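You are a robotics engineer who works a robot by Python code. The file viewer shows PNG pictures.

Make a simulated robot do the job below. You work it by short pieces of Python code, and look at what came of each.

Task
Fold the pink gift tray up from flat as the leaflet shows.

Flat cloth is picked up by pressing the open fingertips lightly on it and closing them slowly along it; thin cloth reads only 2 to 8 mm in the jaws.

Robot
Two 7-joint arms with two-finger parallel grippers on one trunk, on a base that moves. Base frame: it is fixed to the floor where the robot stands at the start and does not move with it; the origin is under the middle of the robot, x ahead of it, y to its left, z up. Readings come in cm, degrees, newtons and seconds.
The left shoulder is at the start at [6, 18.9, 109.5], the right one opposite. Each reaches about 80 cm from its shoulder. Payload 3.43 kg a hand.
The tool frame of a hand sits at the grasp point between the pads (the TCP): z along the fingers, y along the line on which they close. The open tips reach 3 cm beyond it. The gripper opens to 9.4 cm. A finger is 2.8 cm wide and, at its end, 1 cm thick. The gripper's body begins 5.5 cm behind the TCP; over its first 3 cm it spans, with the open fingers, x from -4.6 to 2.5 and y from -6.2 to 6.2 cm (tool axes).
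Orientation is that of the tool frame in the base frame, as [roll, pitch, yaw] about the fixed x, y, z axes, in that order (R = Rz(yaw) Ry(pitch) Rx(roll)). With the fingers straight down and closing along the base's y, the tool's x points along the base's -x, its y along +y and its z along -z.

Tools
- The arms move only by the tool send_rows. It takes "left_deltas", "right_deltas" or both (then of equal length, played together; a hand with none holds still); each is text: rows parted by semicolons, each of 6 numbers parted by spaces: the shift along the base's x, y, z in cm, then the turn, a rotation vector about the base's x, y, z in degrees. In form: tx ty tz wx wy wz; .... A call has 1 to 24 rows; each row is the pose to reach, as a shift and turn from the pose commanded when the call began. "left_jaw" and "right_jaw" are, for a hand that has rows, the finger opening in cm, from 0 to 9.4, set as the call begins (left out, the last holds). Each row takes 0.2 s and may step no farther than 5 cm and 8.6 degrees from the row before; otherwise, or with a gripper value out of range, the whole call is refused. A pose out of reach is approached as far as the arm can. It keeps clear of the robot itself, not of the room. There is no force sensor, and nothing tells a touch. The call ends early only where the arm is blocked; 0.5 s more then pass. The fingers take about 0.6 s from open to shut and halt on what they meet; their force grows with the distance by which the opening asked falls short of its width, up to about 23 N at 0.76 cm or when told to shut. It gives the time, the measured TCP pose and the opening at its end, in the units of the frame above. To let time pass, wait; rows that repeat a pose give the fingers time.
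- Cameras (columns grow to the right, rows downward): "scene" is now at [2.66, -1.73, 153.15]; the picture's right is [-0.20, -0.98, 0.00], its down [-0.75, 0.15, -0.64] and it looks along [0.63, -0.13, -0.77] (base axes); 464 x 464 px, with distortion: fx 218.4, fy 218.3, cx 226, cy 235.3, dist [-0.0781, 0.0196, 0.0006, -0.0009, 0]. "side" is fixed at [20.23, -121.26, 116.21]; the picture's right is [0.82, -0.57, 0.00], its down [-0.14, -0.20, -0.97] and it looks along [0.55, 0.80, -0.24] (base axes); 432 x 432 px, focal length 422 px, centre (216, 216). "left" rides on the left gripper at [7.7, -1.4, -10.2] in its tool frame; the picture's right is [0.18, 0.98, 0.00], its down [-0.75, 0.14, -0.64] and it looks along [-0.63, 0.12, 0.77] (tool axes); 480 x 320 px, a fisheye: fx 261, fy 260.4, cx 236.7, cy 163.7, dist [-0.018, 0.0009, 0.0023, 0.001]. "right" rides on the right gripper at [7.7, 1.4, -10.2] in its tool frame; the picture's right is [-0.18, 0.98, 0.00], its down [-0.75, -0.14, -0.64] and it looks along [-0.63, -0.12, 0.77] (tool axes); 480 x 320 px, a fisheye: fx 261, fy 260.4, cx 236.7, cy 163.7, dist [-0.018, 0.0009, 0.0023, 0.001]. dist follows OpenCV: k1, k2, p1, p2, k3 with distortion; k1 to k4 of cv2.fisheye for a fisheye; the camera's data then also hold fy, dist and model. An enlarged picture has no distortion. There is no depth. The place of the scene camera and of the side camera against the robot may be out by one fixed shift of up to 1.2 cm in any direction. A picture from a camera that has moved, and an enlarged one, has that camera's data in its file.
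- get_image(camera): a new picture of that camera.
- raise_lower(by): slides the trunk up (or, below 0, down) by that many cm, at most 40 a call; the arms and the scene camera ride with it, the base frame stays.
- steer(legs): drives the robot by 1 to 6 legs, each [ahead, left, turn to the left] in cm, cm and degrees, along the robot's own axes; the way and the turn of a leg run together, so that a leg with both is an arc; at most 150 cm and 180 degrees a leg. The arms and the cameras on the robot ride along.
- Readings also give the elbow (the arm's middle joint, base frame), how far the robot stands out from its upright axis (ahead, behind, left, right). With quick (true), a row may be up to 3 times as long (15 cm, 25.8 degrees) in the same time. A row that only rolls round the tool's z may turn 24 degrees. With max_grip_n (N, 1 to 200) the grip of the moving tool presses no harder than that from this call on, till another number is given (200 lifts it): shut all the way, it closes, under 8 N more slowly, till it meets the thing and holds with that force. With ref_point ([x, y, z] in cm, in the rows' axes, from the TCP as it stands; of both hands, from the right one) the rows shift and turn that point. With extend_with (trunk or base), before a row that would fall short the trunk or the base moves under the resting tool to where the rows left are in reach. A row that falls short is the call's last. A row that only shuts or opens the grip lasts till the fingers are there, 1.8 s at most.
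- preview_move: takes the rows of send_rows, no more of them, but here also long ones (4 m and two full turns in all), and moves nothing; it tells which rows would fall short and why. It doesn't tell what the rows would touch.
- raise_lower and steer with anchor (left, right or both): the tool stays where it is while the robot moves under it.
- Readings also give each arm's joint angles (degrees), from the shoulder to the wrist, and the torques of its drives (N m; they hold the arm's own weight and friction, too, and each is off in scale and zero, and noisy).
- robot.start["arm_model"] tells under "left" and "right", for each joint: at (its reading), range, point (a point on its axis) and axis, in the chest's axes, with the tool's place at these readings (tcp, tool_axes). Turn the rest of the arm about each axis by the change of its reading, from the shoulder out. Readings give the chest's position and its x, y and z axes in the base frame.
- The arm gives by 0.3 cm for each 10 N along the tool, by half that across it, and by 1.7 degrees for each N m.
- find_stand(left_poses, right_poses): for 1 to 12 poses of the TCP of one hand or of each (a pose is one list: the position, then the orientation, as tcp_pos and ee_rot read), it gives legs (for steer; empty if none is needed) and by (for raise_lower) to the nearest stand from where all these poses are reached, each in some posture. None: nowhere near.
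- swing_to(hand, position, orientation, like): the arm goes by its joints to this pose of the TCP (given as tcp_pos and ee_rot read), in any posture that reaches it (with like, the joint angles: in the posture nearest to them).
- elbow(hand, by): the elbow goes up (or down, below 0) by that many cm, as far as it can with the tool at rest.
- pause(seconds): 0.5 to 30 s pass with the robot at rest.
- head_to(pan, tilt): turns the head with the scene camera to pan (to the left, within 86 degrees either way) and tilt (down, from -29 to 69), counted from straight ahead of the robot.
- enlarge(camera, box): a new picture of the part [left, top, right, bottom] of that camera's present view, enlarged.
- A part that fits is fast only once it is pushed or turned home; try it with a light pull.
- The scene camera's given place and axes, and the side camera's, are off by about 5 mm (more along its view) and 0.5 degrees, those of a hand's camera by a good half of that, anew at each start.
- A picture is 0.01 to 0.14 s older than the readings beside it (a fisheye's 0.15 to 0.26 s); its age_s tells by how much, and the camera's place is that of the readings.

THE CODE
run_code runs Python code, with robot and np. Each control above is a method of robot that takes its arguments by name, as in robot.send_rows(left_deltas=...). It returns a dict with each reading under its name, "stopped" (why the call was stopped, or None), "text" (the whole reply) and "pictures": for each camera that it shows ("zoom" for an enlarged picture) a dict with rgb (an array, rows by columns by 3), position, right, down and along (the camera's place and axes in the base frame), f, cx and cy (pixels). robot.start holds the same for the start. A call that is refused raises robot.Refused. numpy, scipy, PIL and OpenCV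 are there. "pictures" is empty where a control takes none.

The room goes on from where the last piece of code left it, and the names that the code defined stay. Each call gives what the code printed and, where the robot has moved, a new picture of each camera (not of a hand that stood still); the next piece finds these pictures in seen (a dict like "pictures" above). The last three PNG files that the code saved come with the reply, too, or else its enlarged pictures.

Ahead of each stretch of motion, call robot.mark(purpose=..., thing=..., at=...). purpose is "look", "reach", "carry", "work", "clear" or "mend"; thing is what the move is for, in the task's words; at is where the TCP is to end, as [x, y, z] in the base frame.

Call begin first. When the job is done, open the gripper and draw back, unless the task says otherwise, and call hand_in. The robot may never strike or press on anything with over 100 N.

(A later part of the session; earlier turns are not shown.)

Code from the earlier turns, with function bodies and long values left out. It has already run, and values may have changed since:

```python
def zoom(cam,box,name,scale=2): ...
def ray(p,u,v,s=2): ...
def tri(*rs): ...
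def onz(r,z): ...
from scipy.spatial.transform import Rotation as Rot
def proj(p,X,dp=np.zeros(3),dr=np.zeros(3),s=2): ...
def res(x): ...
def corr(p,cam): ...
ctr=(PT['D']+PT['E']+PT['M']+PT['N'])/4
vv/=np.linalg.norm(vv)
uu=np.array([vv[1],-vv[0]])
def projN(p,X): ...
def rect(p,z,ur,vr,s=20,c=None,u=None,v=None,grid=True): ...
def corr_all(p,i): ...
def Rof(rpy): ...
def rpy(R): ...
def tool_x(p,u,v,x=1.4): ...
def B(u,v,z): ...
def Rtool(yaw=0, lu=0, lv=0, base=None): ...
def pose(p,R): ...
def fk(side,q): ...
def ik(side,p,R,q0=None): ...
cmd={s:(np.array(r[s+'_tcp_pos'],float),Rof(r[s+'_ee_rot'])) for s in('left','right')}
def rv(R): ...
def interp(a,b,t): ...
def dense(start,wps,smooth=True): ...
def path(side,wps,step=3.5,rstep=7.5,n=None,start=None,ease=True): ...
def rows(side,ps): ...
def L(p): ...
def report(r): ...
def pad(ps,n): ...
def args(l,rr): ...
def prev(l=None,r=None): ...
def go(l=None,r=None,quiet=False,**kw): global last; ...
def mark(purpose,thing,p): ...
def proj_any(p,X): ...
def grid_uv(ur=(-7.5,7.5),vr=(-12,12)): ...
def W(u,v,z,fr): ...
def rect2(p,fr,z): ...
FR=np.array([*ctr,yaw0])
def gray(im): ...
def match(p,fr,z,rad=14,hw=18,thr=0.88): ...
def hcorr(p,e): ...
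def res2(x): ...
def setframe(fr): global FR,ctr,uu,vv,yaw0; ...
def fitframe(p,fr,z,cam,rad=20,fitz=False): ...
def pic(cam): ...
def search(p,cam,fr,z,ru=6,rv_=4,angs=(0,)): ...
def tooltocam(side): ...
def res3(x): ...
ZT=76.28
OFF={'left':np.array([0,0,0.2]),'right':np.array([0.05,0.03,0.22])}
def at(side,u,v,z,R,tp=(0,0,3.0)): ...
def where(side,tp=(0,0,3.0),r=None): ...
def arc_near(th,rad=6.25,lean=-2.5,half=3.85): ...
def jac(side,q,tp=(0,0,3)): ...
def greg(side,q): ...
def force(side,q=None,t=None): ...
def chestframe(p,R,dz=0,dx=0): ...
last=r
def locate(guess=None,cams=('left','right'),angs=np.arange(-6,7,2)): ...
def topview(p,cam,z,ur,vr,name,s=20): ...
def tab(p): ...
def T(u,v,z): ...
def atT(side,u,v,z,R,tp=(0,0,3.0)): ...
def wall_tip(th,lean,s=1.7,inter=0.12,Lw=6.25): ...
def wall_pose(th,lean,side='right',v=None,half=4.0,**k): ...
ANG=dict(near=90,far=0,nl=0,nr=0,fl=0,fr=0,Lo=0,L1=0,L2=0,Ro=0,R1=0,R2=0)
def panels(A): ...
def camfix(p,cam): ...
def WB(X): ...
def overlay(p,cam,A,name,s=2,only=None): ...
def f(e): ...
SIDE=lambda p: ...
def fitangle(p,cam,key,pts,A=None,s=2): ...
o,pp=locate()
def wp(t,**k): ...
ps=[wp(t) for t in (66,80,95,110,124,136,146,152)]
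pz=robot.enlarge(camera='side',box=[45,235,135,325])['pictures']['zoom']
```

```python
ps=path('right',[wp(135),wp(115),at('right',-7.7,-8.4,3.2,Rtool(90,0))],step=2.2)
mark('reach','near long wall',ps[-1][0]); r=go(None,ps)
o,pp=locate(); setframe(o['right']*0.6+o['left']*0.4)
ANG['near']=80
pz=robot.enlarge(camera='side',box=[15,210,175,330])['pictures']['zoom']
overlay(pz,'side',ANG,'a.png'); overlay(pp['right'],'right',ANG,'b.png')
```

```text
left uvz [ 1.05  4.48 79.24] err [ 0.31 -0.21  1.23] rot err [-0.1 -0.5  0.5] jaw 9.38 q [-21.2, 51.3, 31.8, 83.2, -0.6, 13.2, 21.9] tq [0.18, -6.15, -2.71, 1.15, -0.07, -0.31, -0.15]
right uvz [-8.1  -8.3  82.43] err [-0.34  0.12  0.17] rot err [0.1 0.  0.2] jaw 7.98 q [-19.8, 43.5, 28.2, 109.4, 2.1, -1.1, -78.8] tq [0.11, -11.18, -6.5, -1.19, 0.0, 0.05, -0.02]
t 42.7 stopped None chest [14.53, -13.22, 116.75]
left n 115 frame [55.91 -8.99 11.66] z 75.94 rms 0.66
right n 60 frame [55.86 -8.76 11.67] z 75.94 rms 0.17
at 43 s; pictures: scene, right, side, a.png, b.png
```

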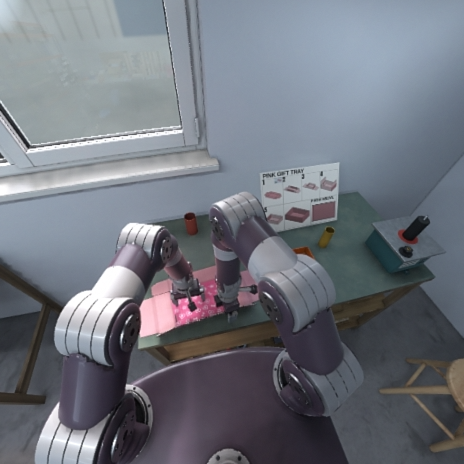

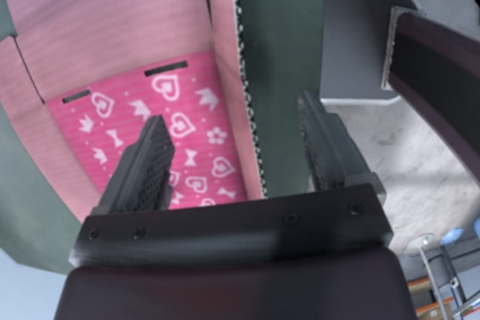

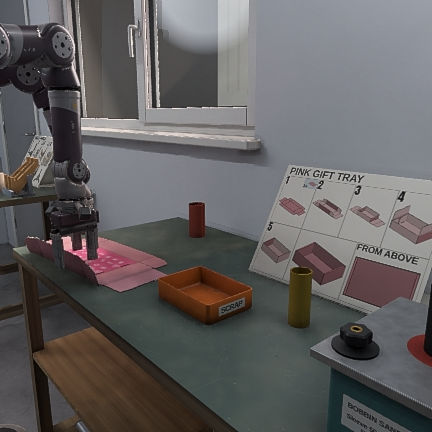

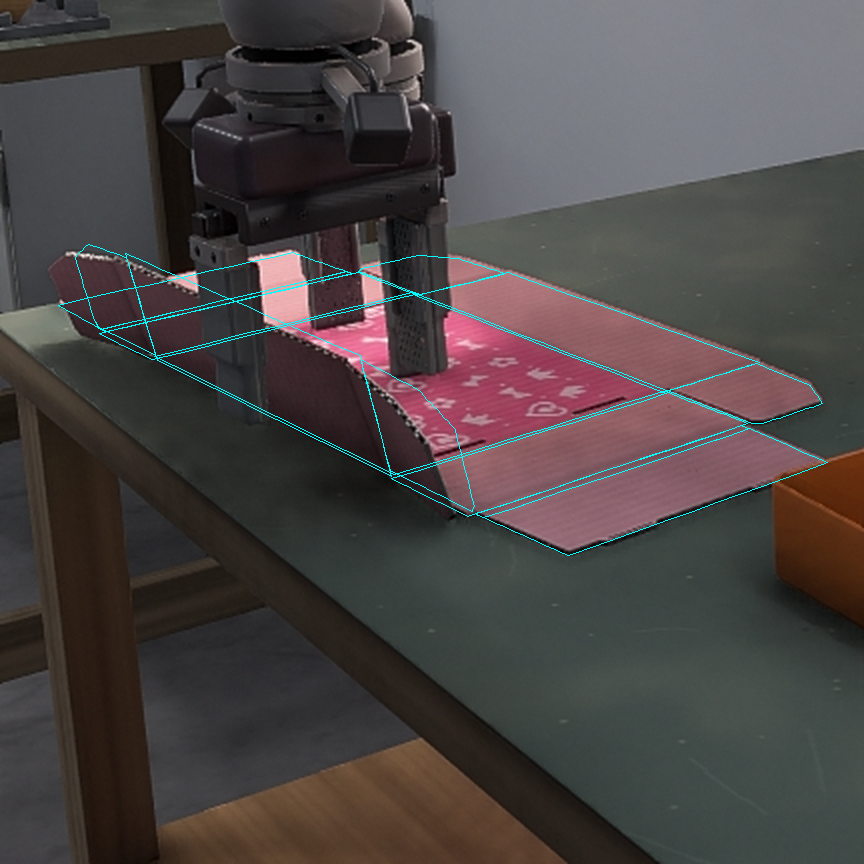

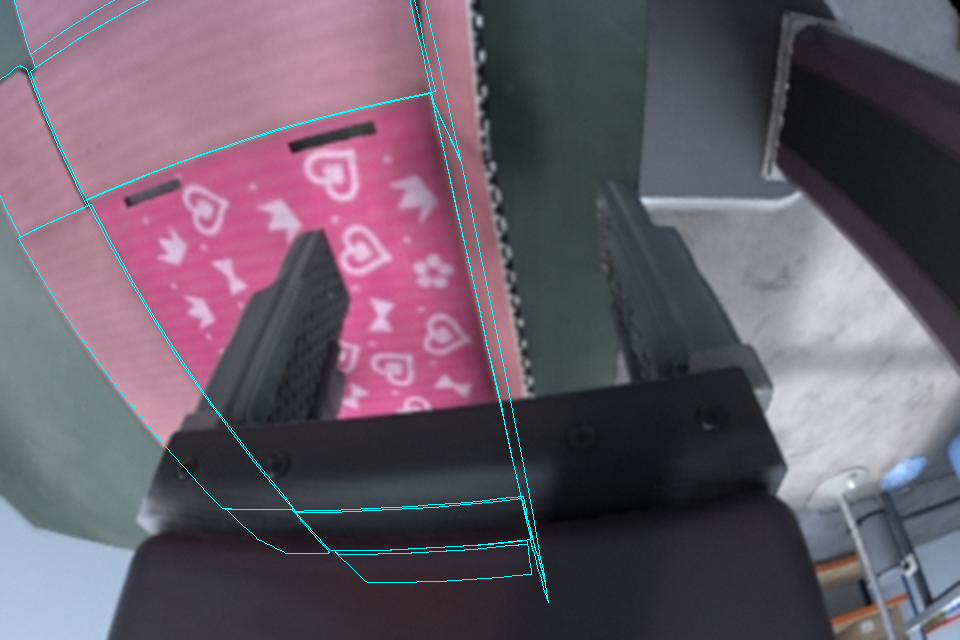

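```python
ANG.update(near=74,nl=-7,nr=-7)
def rot_about(pose_,point,axis,deg):
    Q=Rot.from_rotvec(np.array(axis)*np.radians(deg)).as_matrix()
    return (point+Q@(pose_[0]-point),Q@pose_[1])
U3=lambda: np.array([*uu,0]); V3=lambda: np.array([*vv,0])
pin=at('right',-7.7,-8.4,3.0,Rtool(90,0))
def tipup(al):
    hf=B(7.7,0,ZT-0.15)-OFF['right']; hn=B(-7.7,0,ZT-0.15)-OFF['right']
    a=rot_about(pin,hf,V3(),al); hn2=rot_about((hn,np.eye(3)),hf,V3(),al)[0]
    return rot_about(a,hn2,V3(),-0.4*al)
pst=[tipup(a) for a in (3,9,17,25,32,38,41)]
print([L(p).round(1) for p,R in pst[::2]], (pst[-1][1][:,2]@U3()).round(2))
Rh=Rtool(0); p0,R0=cmd['left']
psl=[(p0+[0,0,0.7],R0),(p0+[0.3,0,1.6],R0)]
psl+=path('left',[at('left',8.6,4.7,0.9,Rh),at('left',9.8,4.7,0.2,Rh)],start=psl[-1],step=3)+[at('left',9.8,4.7,-0.3,Rh),at('left',9.8,4.7,-0.62,Rh)]
prev(psl,[pin]*len(psl)+pst)
mark('reach','near long wall',pin[0]); r=go(None,[pin],right_jaw=0)
mark('reach','far long wall',psl[-1][0]); r=go(psl)
o,pp=locate()
```

```text
[array([-7.5, -8.4, 82.9]), array([-6. , -8.4, 86.5]), array([-3.4, -8.4, 89.9]), array([-1.4, -8.4, 91.6])] -0.42
PREVIEW 9 16 every row is in reach
left uvz [ 0.83  4.52 79.24] err [ 0.32 -0.21  1.23] rot err [-0.1 -0.5  0.5] jaw 9.38 q [-21.2, 51.3, 31.8, 83.2, -0.7, 13.2, 21.9] tq [0.2, -6.53, -2.66, 1.58, 0.04, -0.2, -0.2]
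right uvz [-8.23 -8.33 82.29] err [-0.48  0.09  0.23] rot err [0.1 0.1 0.2] jaw 0.67 q [-19.6, 43.8, 28.2, 108.7, 1.5, -0.8, -78.5] tq [0.2, -11.69, -7.01, -1.41, 0.11, -0.19, -0.06]
t 43.5 stopped None chest [14.51, -13.21, 116.75]
left uvz [10.    4.58 79.39] err [ 0.2  -0.12  0.93] rot err [ 0.1 -0.3 -0.1] jaw 9.38 q [-15.9, 63.8, 21.5, 65.5, -0.2, 28.9, 22.4] tq [-1.8, -12.02, -7.11, -1.55, 0.49, -1.06, 0.06]
right uvz [-8.21 -8.32 82.3 ] err [-0.46  0.1   0.24] rot err [ 0.1 -0.1  0.2] jaw 0.67 q [-19.6, 43.7, 28.5, 108.8, 1.0, -1.1, -78.0] tq [0.05, -11.97, -6.1, -0.94, 0.25, 0.11, -0.12]
t 45.5 stopped None chest [14.57, -13.18, 116.77]
left n 19 frame [55.92 -8.86 11.65] z 75.94 rms 0.8
right n 71 frame [55.81 -8.9  11.67] z 75.94 rms 0.19
at 46 s; pictures: scene, right, left, side
```

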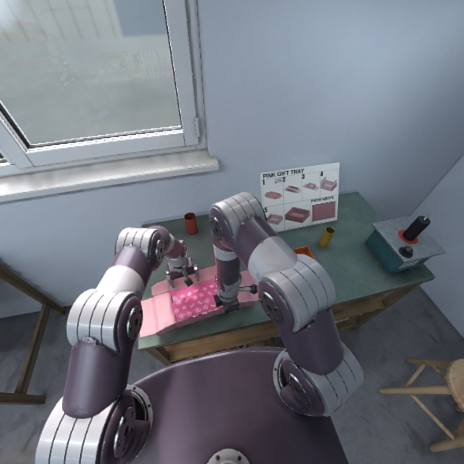

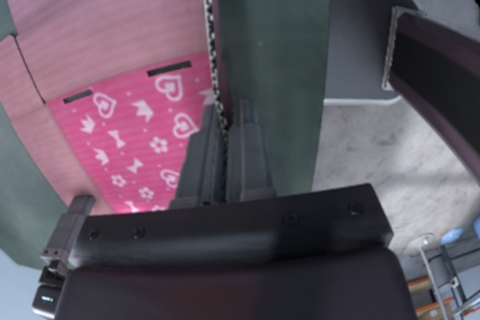

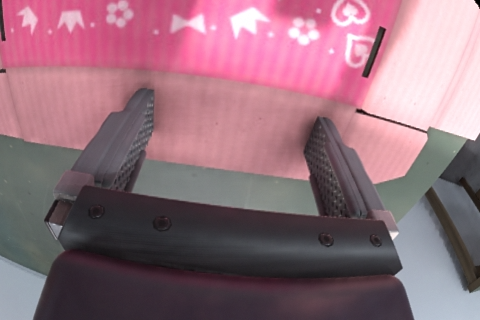

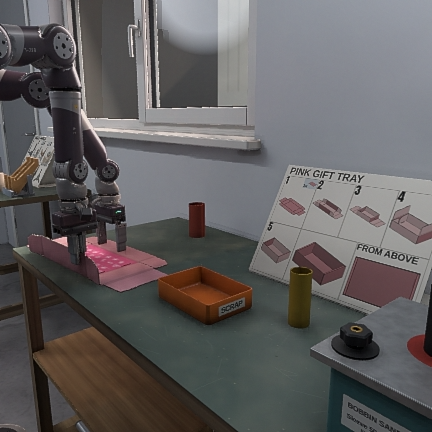

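```python
zoom('right',[170,80,290,210],'a.png'); zoom('side',[50,225,122,297],'b.png')
```

```text
at 46 s; pictures: a.png, b.png
```

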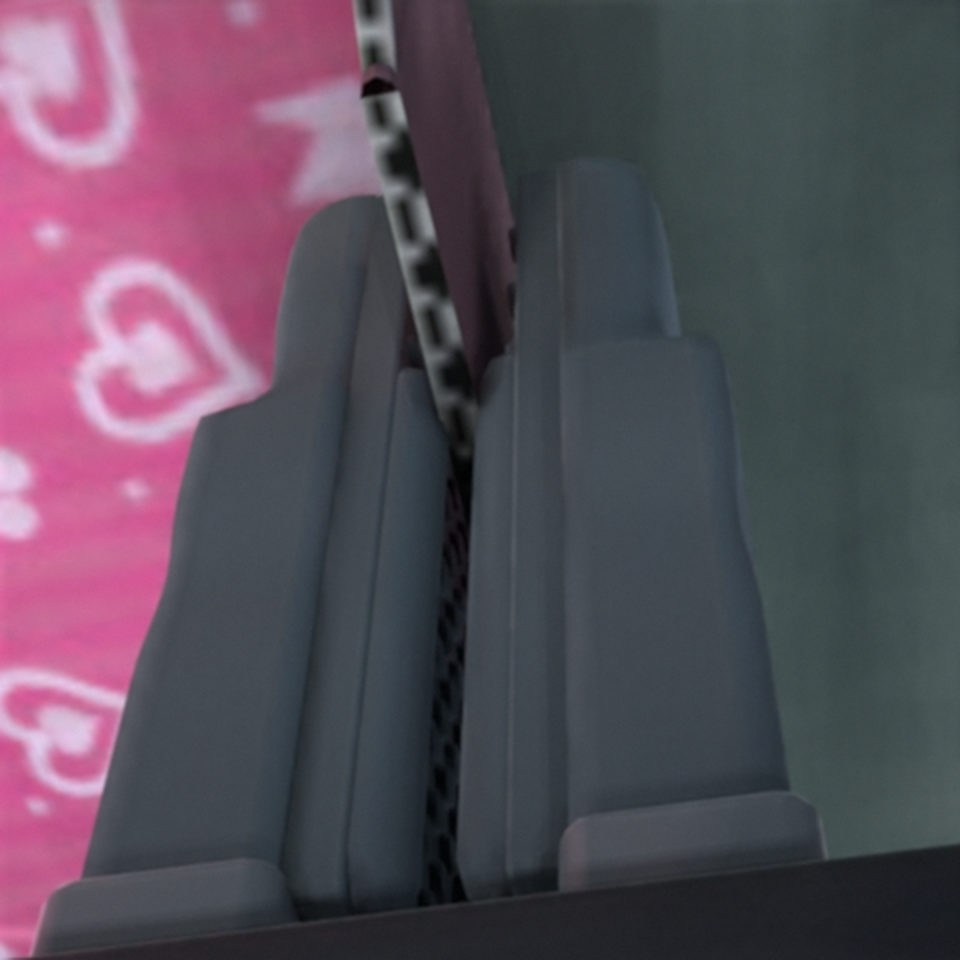

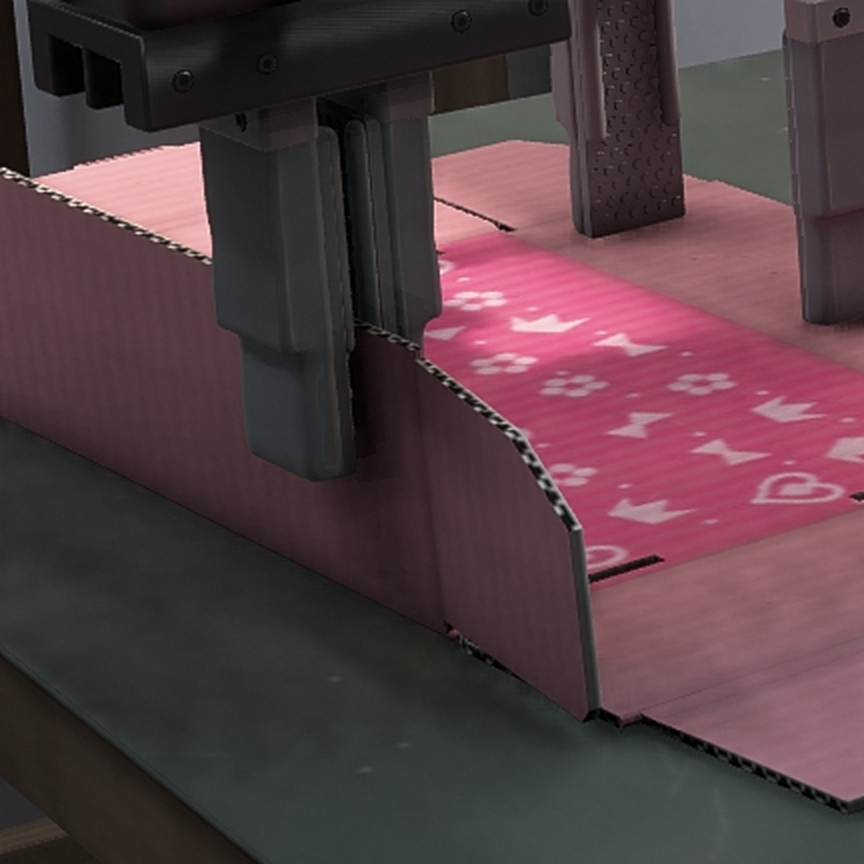

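```python
mark('mend','near long wall',pin[0]-[0,0,2])
pin1=at('right',-7.6,-8.4,2.0,Rtool(90,0)); pin=at('right',-7.6,-8.4,1.0,Rtool(90,0))
r=go(None,[cmd['right'],pin1,pin],right_jaw=1.8,quiet=True)
r=go(None,[pin],right_jaw=0)
pst=[tipup(a) for a in (3,9,17,25,32,38,41)]
prev(None,pst)
mark('work','far long wall',pst[-1][0]); r=go(None,pst)
zoom('side',[30,190,180,320],'a.png')
```

```text
left uvz [10.01  4.57 79.38] err [ 0.21 -0.13  0.92] rot err [ 0.  -0.2 -0.2] jaw 9.38 q [-16.0, 63.8, 21.4, 65.4, -0.2, 29.1, 22.4] tq [-0.94, -12.8, -7.43, -1.79, 0.41, -1.1, 0.04]
right uvz [-7.78 -8.24 80.36] err [-0.12  0.18  0.3 ] rot err [ 0.1 -0.1  0.2] jaw 0.65 q [-19.6, 47.2, 29.1, 105.7, 0.4, -2.3, -77.4] tq [-0.14, -11.82, -5.71, -0.35, 0.08, 0.11, -0.08]
t 47.4 stopped None chest [14.4, -13.12, 116.9]
PREVIEW 0 7 every row is in reach
left uvz [ 9.98  4.59 79.39] err [ 0.18 -0.11  0.93] rot err [ 0.  -0.2 -0.3] jaw 9.37 q [-16.0, 63.7, 21.4, 65.5, -0.1, 29.1, 22.1] tq [-0.77, -11.5, -7.08, -1.29, 0.45, -0.85, 0.1]
right uvz [-2.44 -8.24 90.14] err [-0.28  0.18  0.39] rot err [0.1 0.  0.2] jaw 0.65 q [-15.6, 51.1, 12.3, 88.0, 4.5, 53.0, -84.4] tq [-0.99, -15.22, -8.76, -3.08, 0.51, 0.65, -0.11]
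t 49.2 stopped None chest [14.61, -13.21, 116.77]
at 49 s; pictures: scene, right, side, a.png
```

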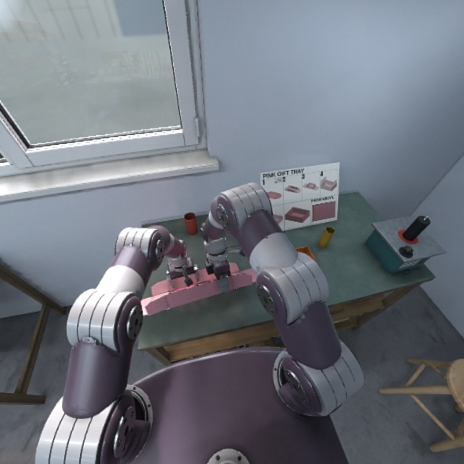

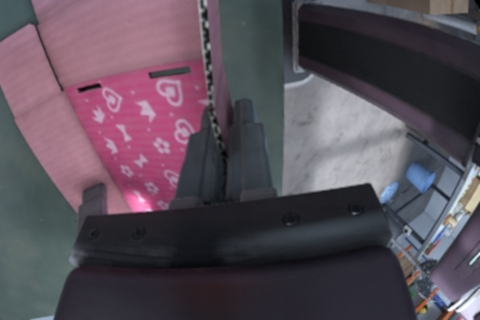

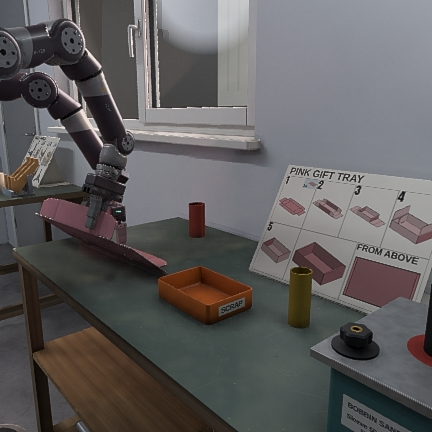

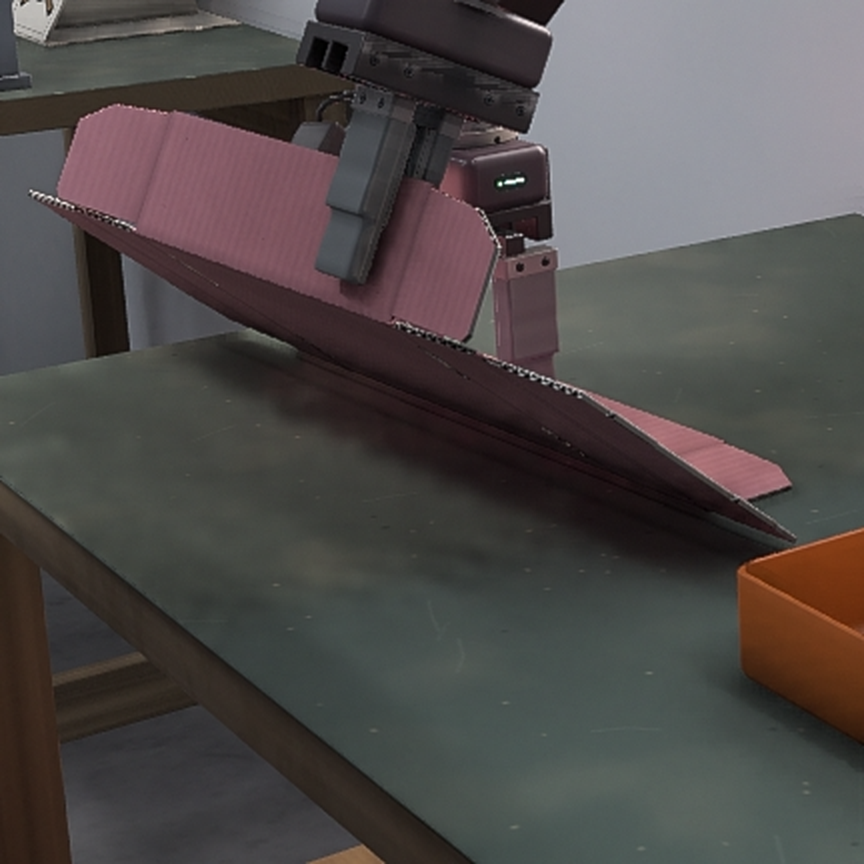

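```python
FRa=FR.copy(); FRb=np.r_[T(-13.8,2.8,0)[:2],5.04]
def far_pose(th,lean,v=-9.3,half=3.5,side='right',**k):
    u,z=wall_tip(th,lean,**k); return at(side,-u,v,z,Rtool(90,lean),(0,-half,3))
pin_rel=(-7.6,-8.4,1.0)
psr=[cmd['right']]*2
als=(37,30,21,12,5,1,0); fs=(0.05,0.2,0.42,0.66,0.86,0.97,1)
for a,f_ in zip(als,fs):
    setframe(FRa+(FRb-FRa)*f_); pin=at('right',*pin_rel,Rtool(90,0)); psr.append(tipup(a))
Rh=Rtool(0); p0,R0=cmd['left']
psl=[(p0+[0,0,1.0],R0),(p0+[0,0,2.6],R0),(p0+[0,0,3.6],R0)]
psl+=path('left',[at('left',7.5,4.2,3.2,Rh)],start=psl[-1],n=3,ease=False)
psl+=path('left',[at('left',0,4.7,1.6,Rh),at('left',-1.2,4.8,0.3,Rh)],start=psl[-1],n=5,ease=False)+[at('left',-1.2,4.8,-0.4,Rh),at('left',-1.2,4.8,-0.95,Rh)]
prev(psl,psr)
for ln in (6,10,14):
    for th in (20,50):
        p,R=far_pose(th,ln); q_,e=ik('right',*chestframe(p,R),q0=last['right_joint angles']); print(ln,th,q_.round(0),round(e,2))
prev(psl,pad(psr,len(psl))+[at('right',-7.6,-8.4,8,Rtool(90,0)),at('right',11,-9.3,4,Rtool(90,5)),far_pose(20,10,inter=-1.0),far_pose(50,10),far_pose(90,3)])
```

```text
PREVIEW 13 9 every row is in reach
6 20 [-14.  72.   9.  67.   2.  38. -77.] 0.0
6 50 [-15.  64.  11.  75.   3.  36. -77.] 0.0
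10 20 [-14.  75.   7.  63.   3.  46. -78.] 0.0
10 50 [-14.  67.   9.  71.   4.  43. -78.] 0.0
14 20 [-13.  79.   4.  58.   4.  53. -79.] 0.0
14 50 [-14.  70.   7.  67.   4.  50. -79.] 0.0
PREVIEW 13 18 every row is in reach
at 49 s; pictures: scene, side
```

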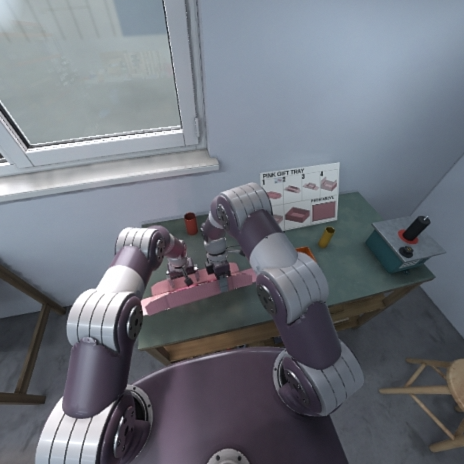

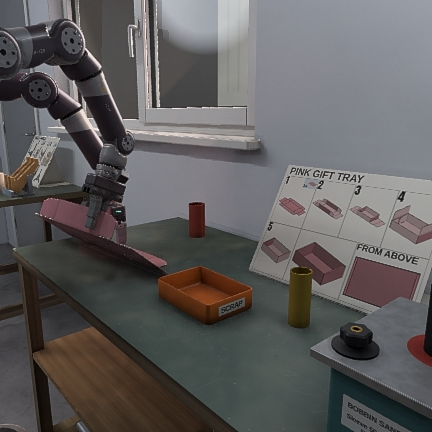

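```python
mark('carry','pink gift tray',psr[-1][0]); r=go(psl,psr)
o,pp=locate(); setframe(np.mean(list(o.values()),axis=0)); print(tab(ctr))
ANG.update(near=90,far=20)
pz=robot.enlarge(camera='side',box=[15,210,175,330])['pictures']['zoom']
overlay(pz,'side',ANG,'a.png'); overlay(pp['right'],'right',ANG,'b.png')
```

```text
left uvz [-1.06  4.93 79.29] err [0.14 0.13 1.16] rot err [ 0.2 -0.6  0.4] jaw 9.37 q [-18.7, 48.0, 35.4, 87.3, -0.7, 8.8, 19.4] tq [-0.24, -6.3, -4.37, -0.52, 0.18, -1.03, 0.0]
right uvz [-7.93 -8.34 80.27] err [-0.28  0.08  0.21] rot err [ 0.2 -0.6  0.3] jaw 0.65 q [-26.0, 40.9, 40.5, 98.9, 20.5, -0.8, -84.3] tq [-0.84, -8.79, -4.68, 0.39, 0.03, 0.72, -0.03]
t 52.0 stopped None chest [14.34, -13.19, 116.88]
left n 120 frame [55.17 -6.99  4.85] z 75.94 rms 0.59
right n 56 frame [54.97 -6.83  5.01] z 75.94 rms 0.14
[-13.8    2.71]
at 52 s; pictures: scene, right, left, side, a.png, b.png
```

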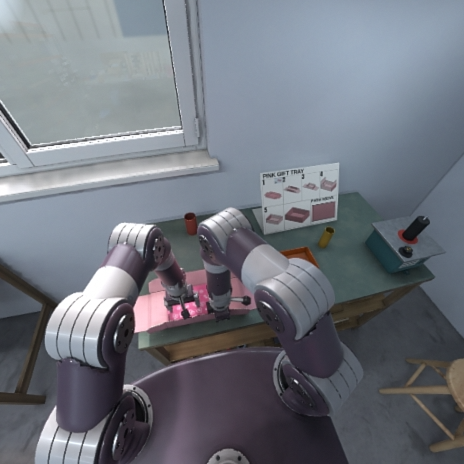

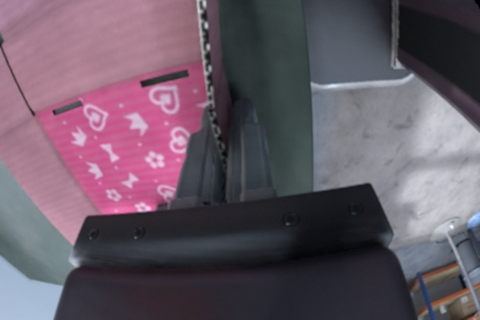

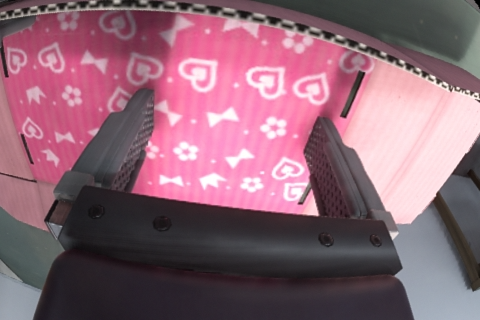

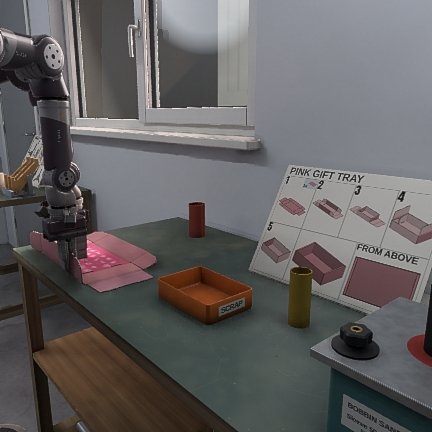

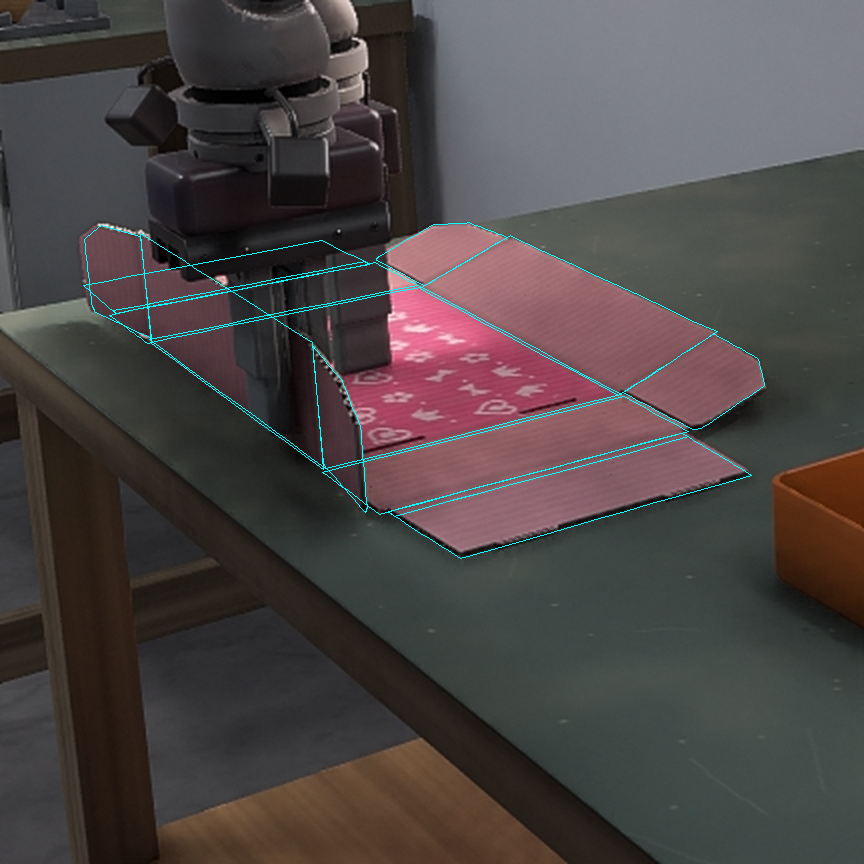

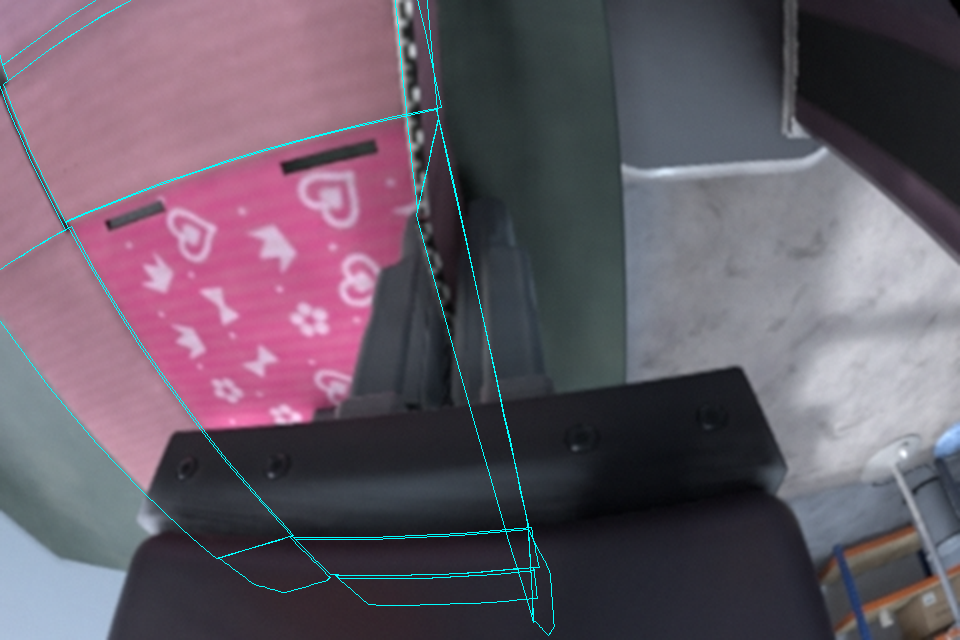

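```python
p0,R0=cmd['right']
ps=[(p0+[0,0,0.3],R0)]
ps+=path('right',[at('right',-7.5,-8.5,6.6,Rtool(90,0)),at('right',-4,-8.7,7.6,Rtool(90,1)),at('right',3,-9.0,7.0,Rtool(90,4)),at('right',14.6,-9.3,3.6,Rtool(90,9),(0,-3.5,3)),at('right',14.6,-9.3,0.9,Rtool(90,10),(0,-3.5,3)),far_pose(20,10,s=1.6,inter=-0.55)],start=ps[-1],step=3.2)
prev(None,ps)
mark('reach','far long wall',ps[-1][0]); r=go(None,ps,right_jaw=7.0); print(where('right',(0,-3.5,3)))
o,pp=locate()
pz=robot.enlarge(camera='side',box=[100,215,180,295])['pictures']['zoom']; ANG['near']=74
overlay(pz,'side',ANG,'a.png'); overlay(pp['right'],'right',ANG,'b.png')
```

```text
PREVIEW 0 11 every row is in reach
left uvz [-1.05  5.01 79.28] err [0.16 0.12 1.15] rot err [ 0.  -0.4  0.2] jaw 9.37 q [-18.7, 47.8, 35.4, 87.5, -0.7, 8.8, 19.4] tq [-0.41, -6.47, -3.38, -0.16, 0.3, -1.05, -0.01]
right uvz [10.7  -9.3  80.02] err [-0.22  0.02  0.13] rot err [-0.3 -0.   0.4] jaw 7.01 q [-13.7, 80.7, -4.9, 68.1, 3.0, 45.9, -78.5] tq [0.14, -17.34, -8.81, -3.5, 0.05, 0.12, -0.05]
t 54.7 stopped None chest [14.49, -13.1, 116.83]
[13.63 -9.3   0.18]
left n 118 frame [55.18 -7.    4.84] z 75.94 rms 0.55
right n 50 frame [54.94 -7.    5.05] z 75.94 rms 0.51
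at 55 s; pictures: scene, right, side, a.png, b.png
```

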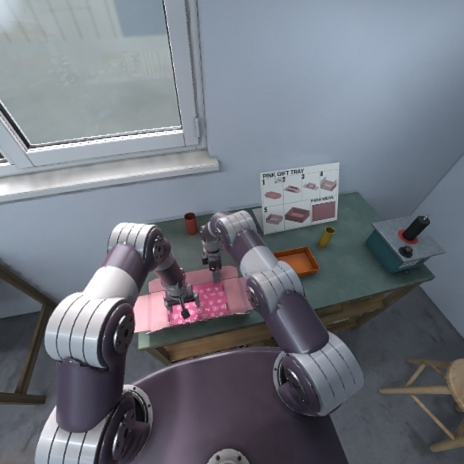

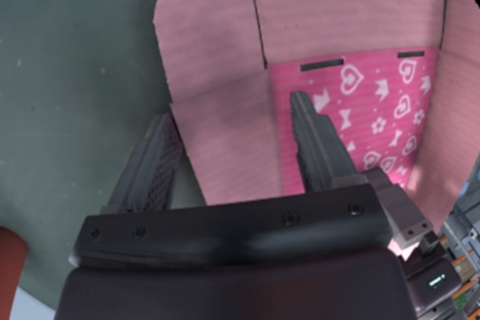

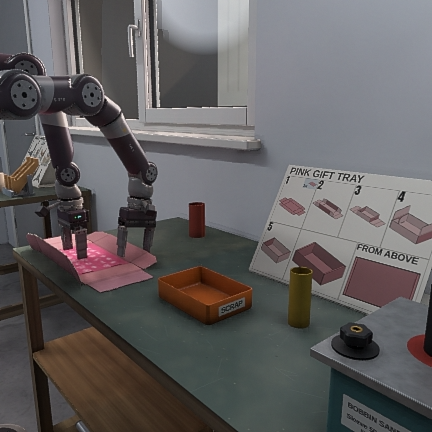

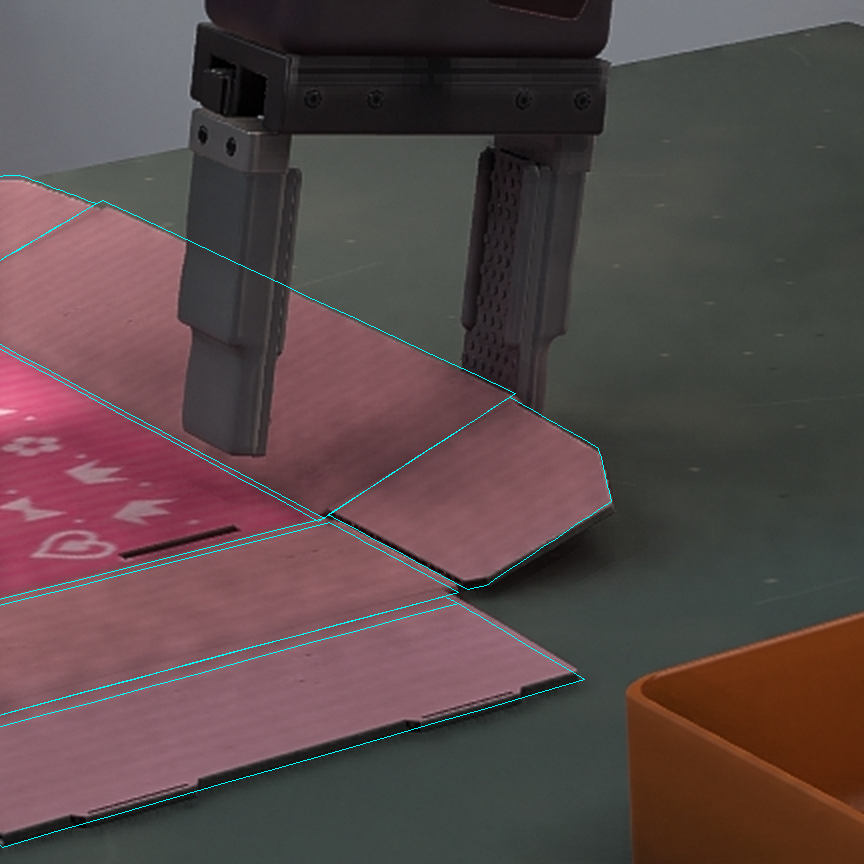

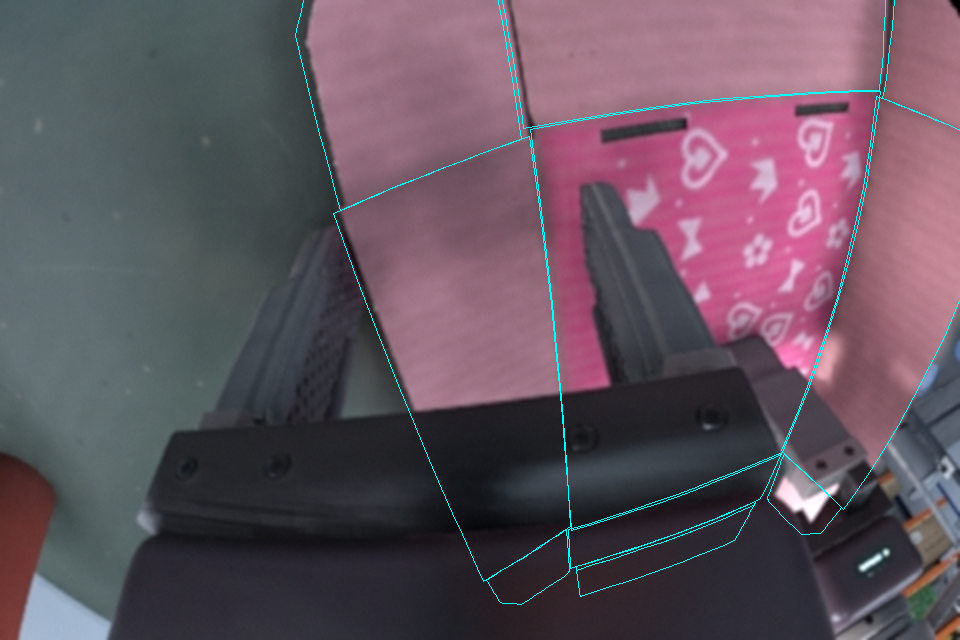

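```python
ths=(22,30,42,55,69,83,97,111,124,135,142,146)
ps=[far_pose(t,10*max(0,1-max(0,t-30)/70),s=1.6-0.3*min(1,(t-20)/60),inter=0.05+0.25*np.sin(np.radians(t))**2) for t in ths]
prev(None,ps)
mark('work','far long wall',ps[-1][0]); r=go(None,ps,max_grip_n=6); print(where('right',(0,-r['right_opening']/2,3)))
o,pp=locate(); setframe(np.mean(list(o.values()),axis=0))
ANG['far']=143
pz=robot.enlarge(camera='side',box=[15,210,175,330])['pictures']['zoom']
overlay(pz,'side',ANG,'a.png'); overlay(pp['right'],'right',ANG,'b.png')
```

```text
PREVIEW 0 12 every row is in reach
left uvz [-1.05  5.01 79.29] err [0.16 0.12 1.16] rot err [ 0.  -0.5  0.2] jaw 9.37 q [-18.7, 47.9, 35.4, 87.5, -0.8, 8.8, 19.5] tq [-0.05, -6.71, -3.45, 0.17, 0.27, -0.9, -0.06]
right uvz [-6.000e-02 -9.120e+00  8.234e+01] err [-0.06  0.21  0.54] rot err [ 0.3 -1.2  0.2] jaw 7.1 q [-19.3, 56.2, 9.4, 105.8, -1.8, 7.4, -68.6] tq [-1.05, -7.3, -1.86, 1.88, 0.09, 1.39, 0.01]
t 57.4 stopped None chest [14.44, -13.09, 116.85]
[ 3.55 -9.1   3.14]
left n 105 frame [55.18 -7.    4.81] z 75.94 rms 0.55
right n 37 frame [54.89 -6.85  5.11] z 75.94 rms 0.21
at 58 s; pictures: scene, right, side, a.png, b.png
```

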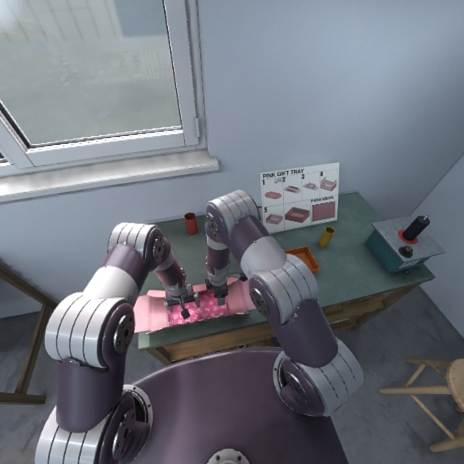

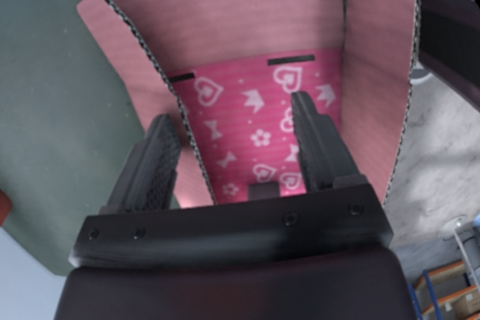

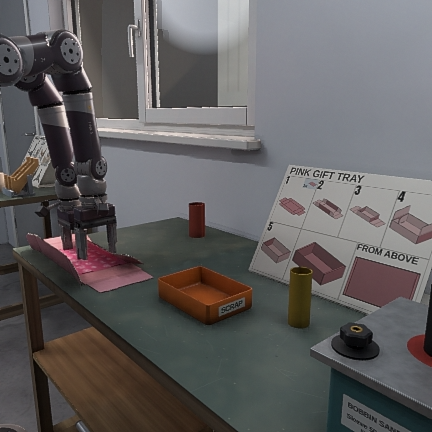

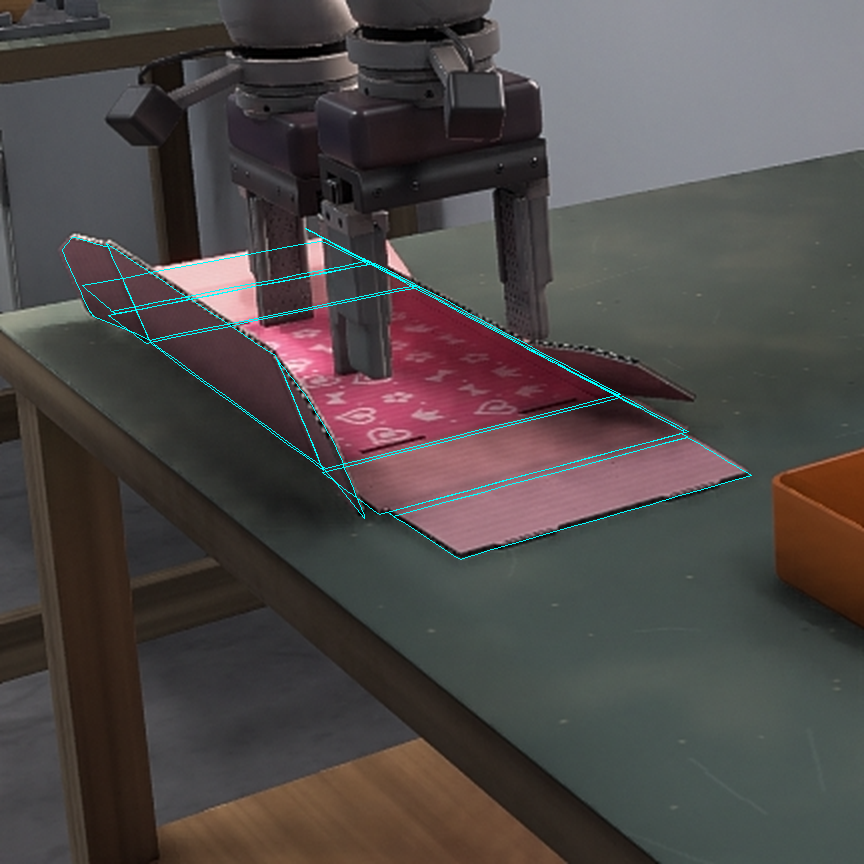

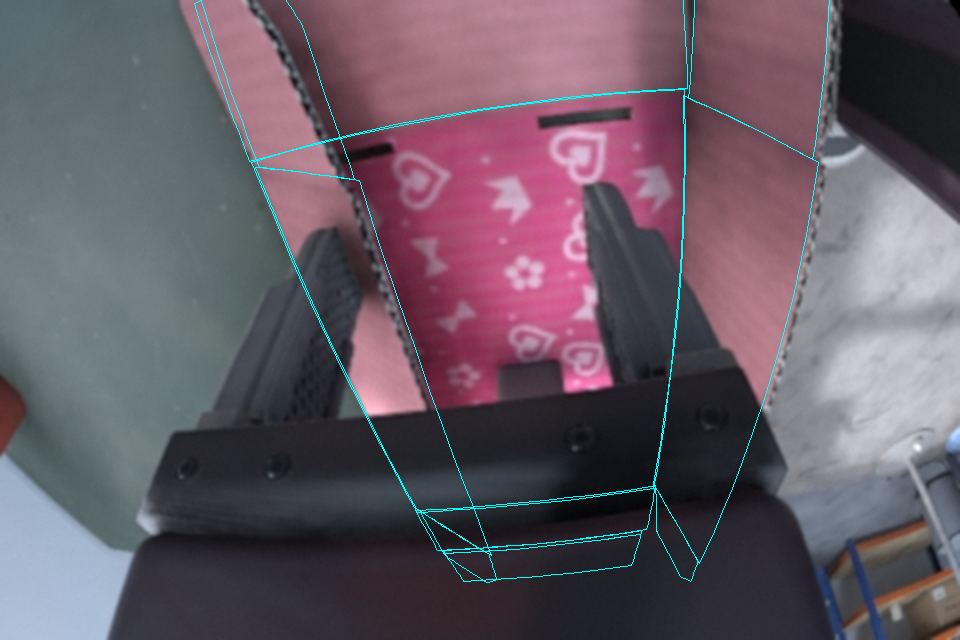

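```python
def ear_pose(side,su,sv,p,c,lean,half,wref=4.6,thw=76):
    t=np.radians(thw); w=np.array([su*np.cos(t),np.sin(t)]); n=np.array([-su*np.sin(t),np.cos(t)])
    uz=np.array([su*7.7,-0.15])+wref*w+p*n
    yaw=90 if side=='right' else -90
    R=Rtool(yaw,su*lean)
    sy=np.sign(R[:,1]@U3())*(-su)      # tool-y side of the inner finger
    return at(side,uz[0],sv*(11.87+c),uz[1],R,(0,sy*half,0.7))
def ear_pc(a):
    t=np.radians(a)
    if a<=90:
        r_=4.4+0.8*max(a,0)/90; return r_*np.sin(t)-.15*np.cos(t)-1.65, r_*np.cos(t)+.15*np.sin(t)+1.4
    r_=3.55+1.75*min(1,(a-90)/60); return r_*np.sin(t)-.15*np.cos(t), r_*np.cos(t)+.15*np.sin(t)+1.4
def ear_start(side,su,sv,l0,half=2.75,up=0):
    q_=ear_pose(side,su,sv,-3.5,5.6,l0,half,wref=5.0,thw=72); return (q_[0]+[0,0,up],q_[1])
def ear_sweep(side,su,sv,l0,half=2.75):
    out=[]
    for a in (0,18,38,58,76,90,108,126,140,150):
        f_=min(1,a/80); out.append(ear_pose(side,su,sv,*ear_pc(a),l0+(14-l0)*f_,half,wref=5.0-0.6*f_,thw=73+3*f_))
    return out
def ear_squeeze(side,su,sv): return ear_pose(side,su,sv,0.45,-3.2,14,0,wref=4.4)
ps1=[far_pose(t,0,s=1.3,inter=0) for t in (138,122,102,84)]
ps1+=[at('right',10.0,-9.8,6.6,Rtool(90,1),(0,-3.5,3))]
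st_=ear_start('right',1,-1,3)
ps2=path('right',[at('right',9.5,-12,7.6,Rtool(90,2)),ear_start('right',1,-1,3,up=5.2),st_],start=ps1[-1],step=3)
ps3=ear_sweep('right',1,-1,3)
print([L(p).round(1) for p,R in [st_]+ps3])
prev(None,ps1+ps2); prev(None,[ps1[-1],ps2[2],st_]+ps3+[ear_squeeze('right',1,-1)])
```

```text
[array([ 15.3, -17.5,  80.1]), array([ 13.6, -17.7,  80.7]), array([ 12.2, -17.7,  80.9]), array([ 10.6, -17.1,  81.1]), array([  9.3, -16. ,  81.1]), array([  8.4, -14.7,  81. ]), array([  8.1, -13.4,  81.1]), array([  7.7, -12.2,  81.1]), array([  7.9, -10.7,  81.1]), array([ 8.3, -9.6, 81. ]), array([ 8.9, -8.8, 80.9])]
PREVIEW 0 12 every row is in reach
PREVIEW 0 14 every row is in reach
at 58 s; pictures: scene, side
```

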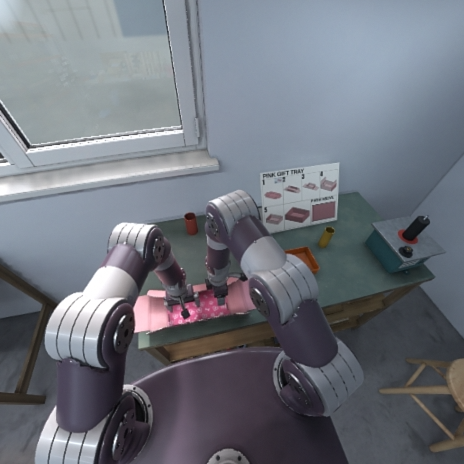

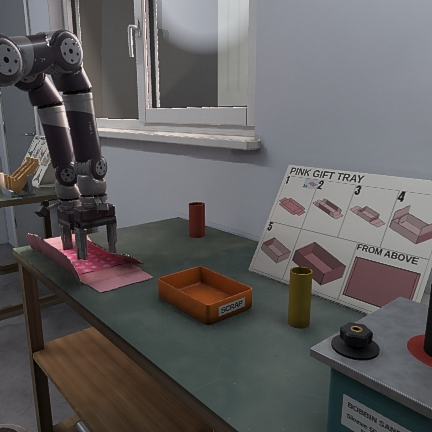

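```python
ps2=path('right',[at('right',9.5,-12,7.6,Rtool(90,2)),ear_start('right',1,-1,3,up=6),st_],start=ps1[-1],step=3)
mark('clear','far long wall',ps1[-1][0]); r=go(None,ps1,quiet=True)
mark('reach','far right ear',ps2[-1][0]); r=go(None,ps2,right_jaw=5.5)
ANG.update(far=71,fl=-6,fr=-6)
def views(cams=('right',),box=[15,205,185,330]):
    pz=robot.enlarge(camera='side',box=box)['pictures']['zoom']; overlay(pz,'side',ANG,'a.png')
    for c,n_ in zip(cams,('b.png','c.png')): overlay(pic(c),c,ANG,n_)
views()
```

```text
left uvz [-1.01  5.01 79.29] err [0.16 0.11 1.16] rot err [ 0.  -0.4  0.2] jaw 9.37 q [-18.7, 47.8, 35.4, 87.6, -0.7, 8.7, 19.4] tq [-0.68, -5.55, -3.77, -0.36, 0.16, -0.89, 0.06]
right uvz [ 14.91 -17.57  80.34] err [-0.39 -0.08  0.2 ] rot err [ 0.1 -0.1  0.2] jaw 5.57 q [-4.0, 78.4, -2.2, 66.7, 0.4, 39.9, -86.2] tq [-0.33, -17.19, -8.82, -3.66, 0.0, -0.02, 0.01]
t 61.4 stopped None chest [14.51, -13.12, 116.84]
at 61 s; pictures: scene, right, side, a.png, b.png
```

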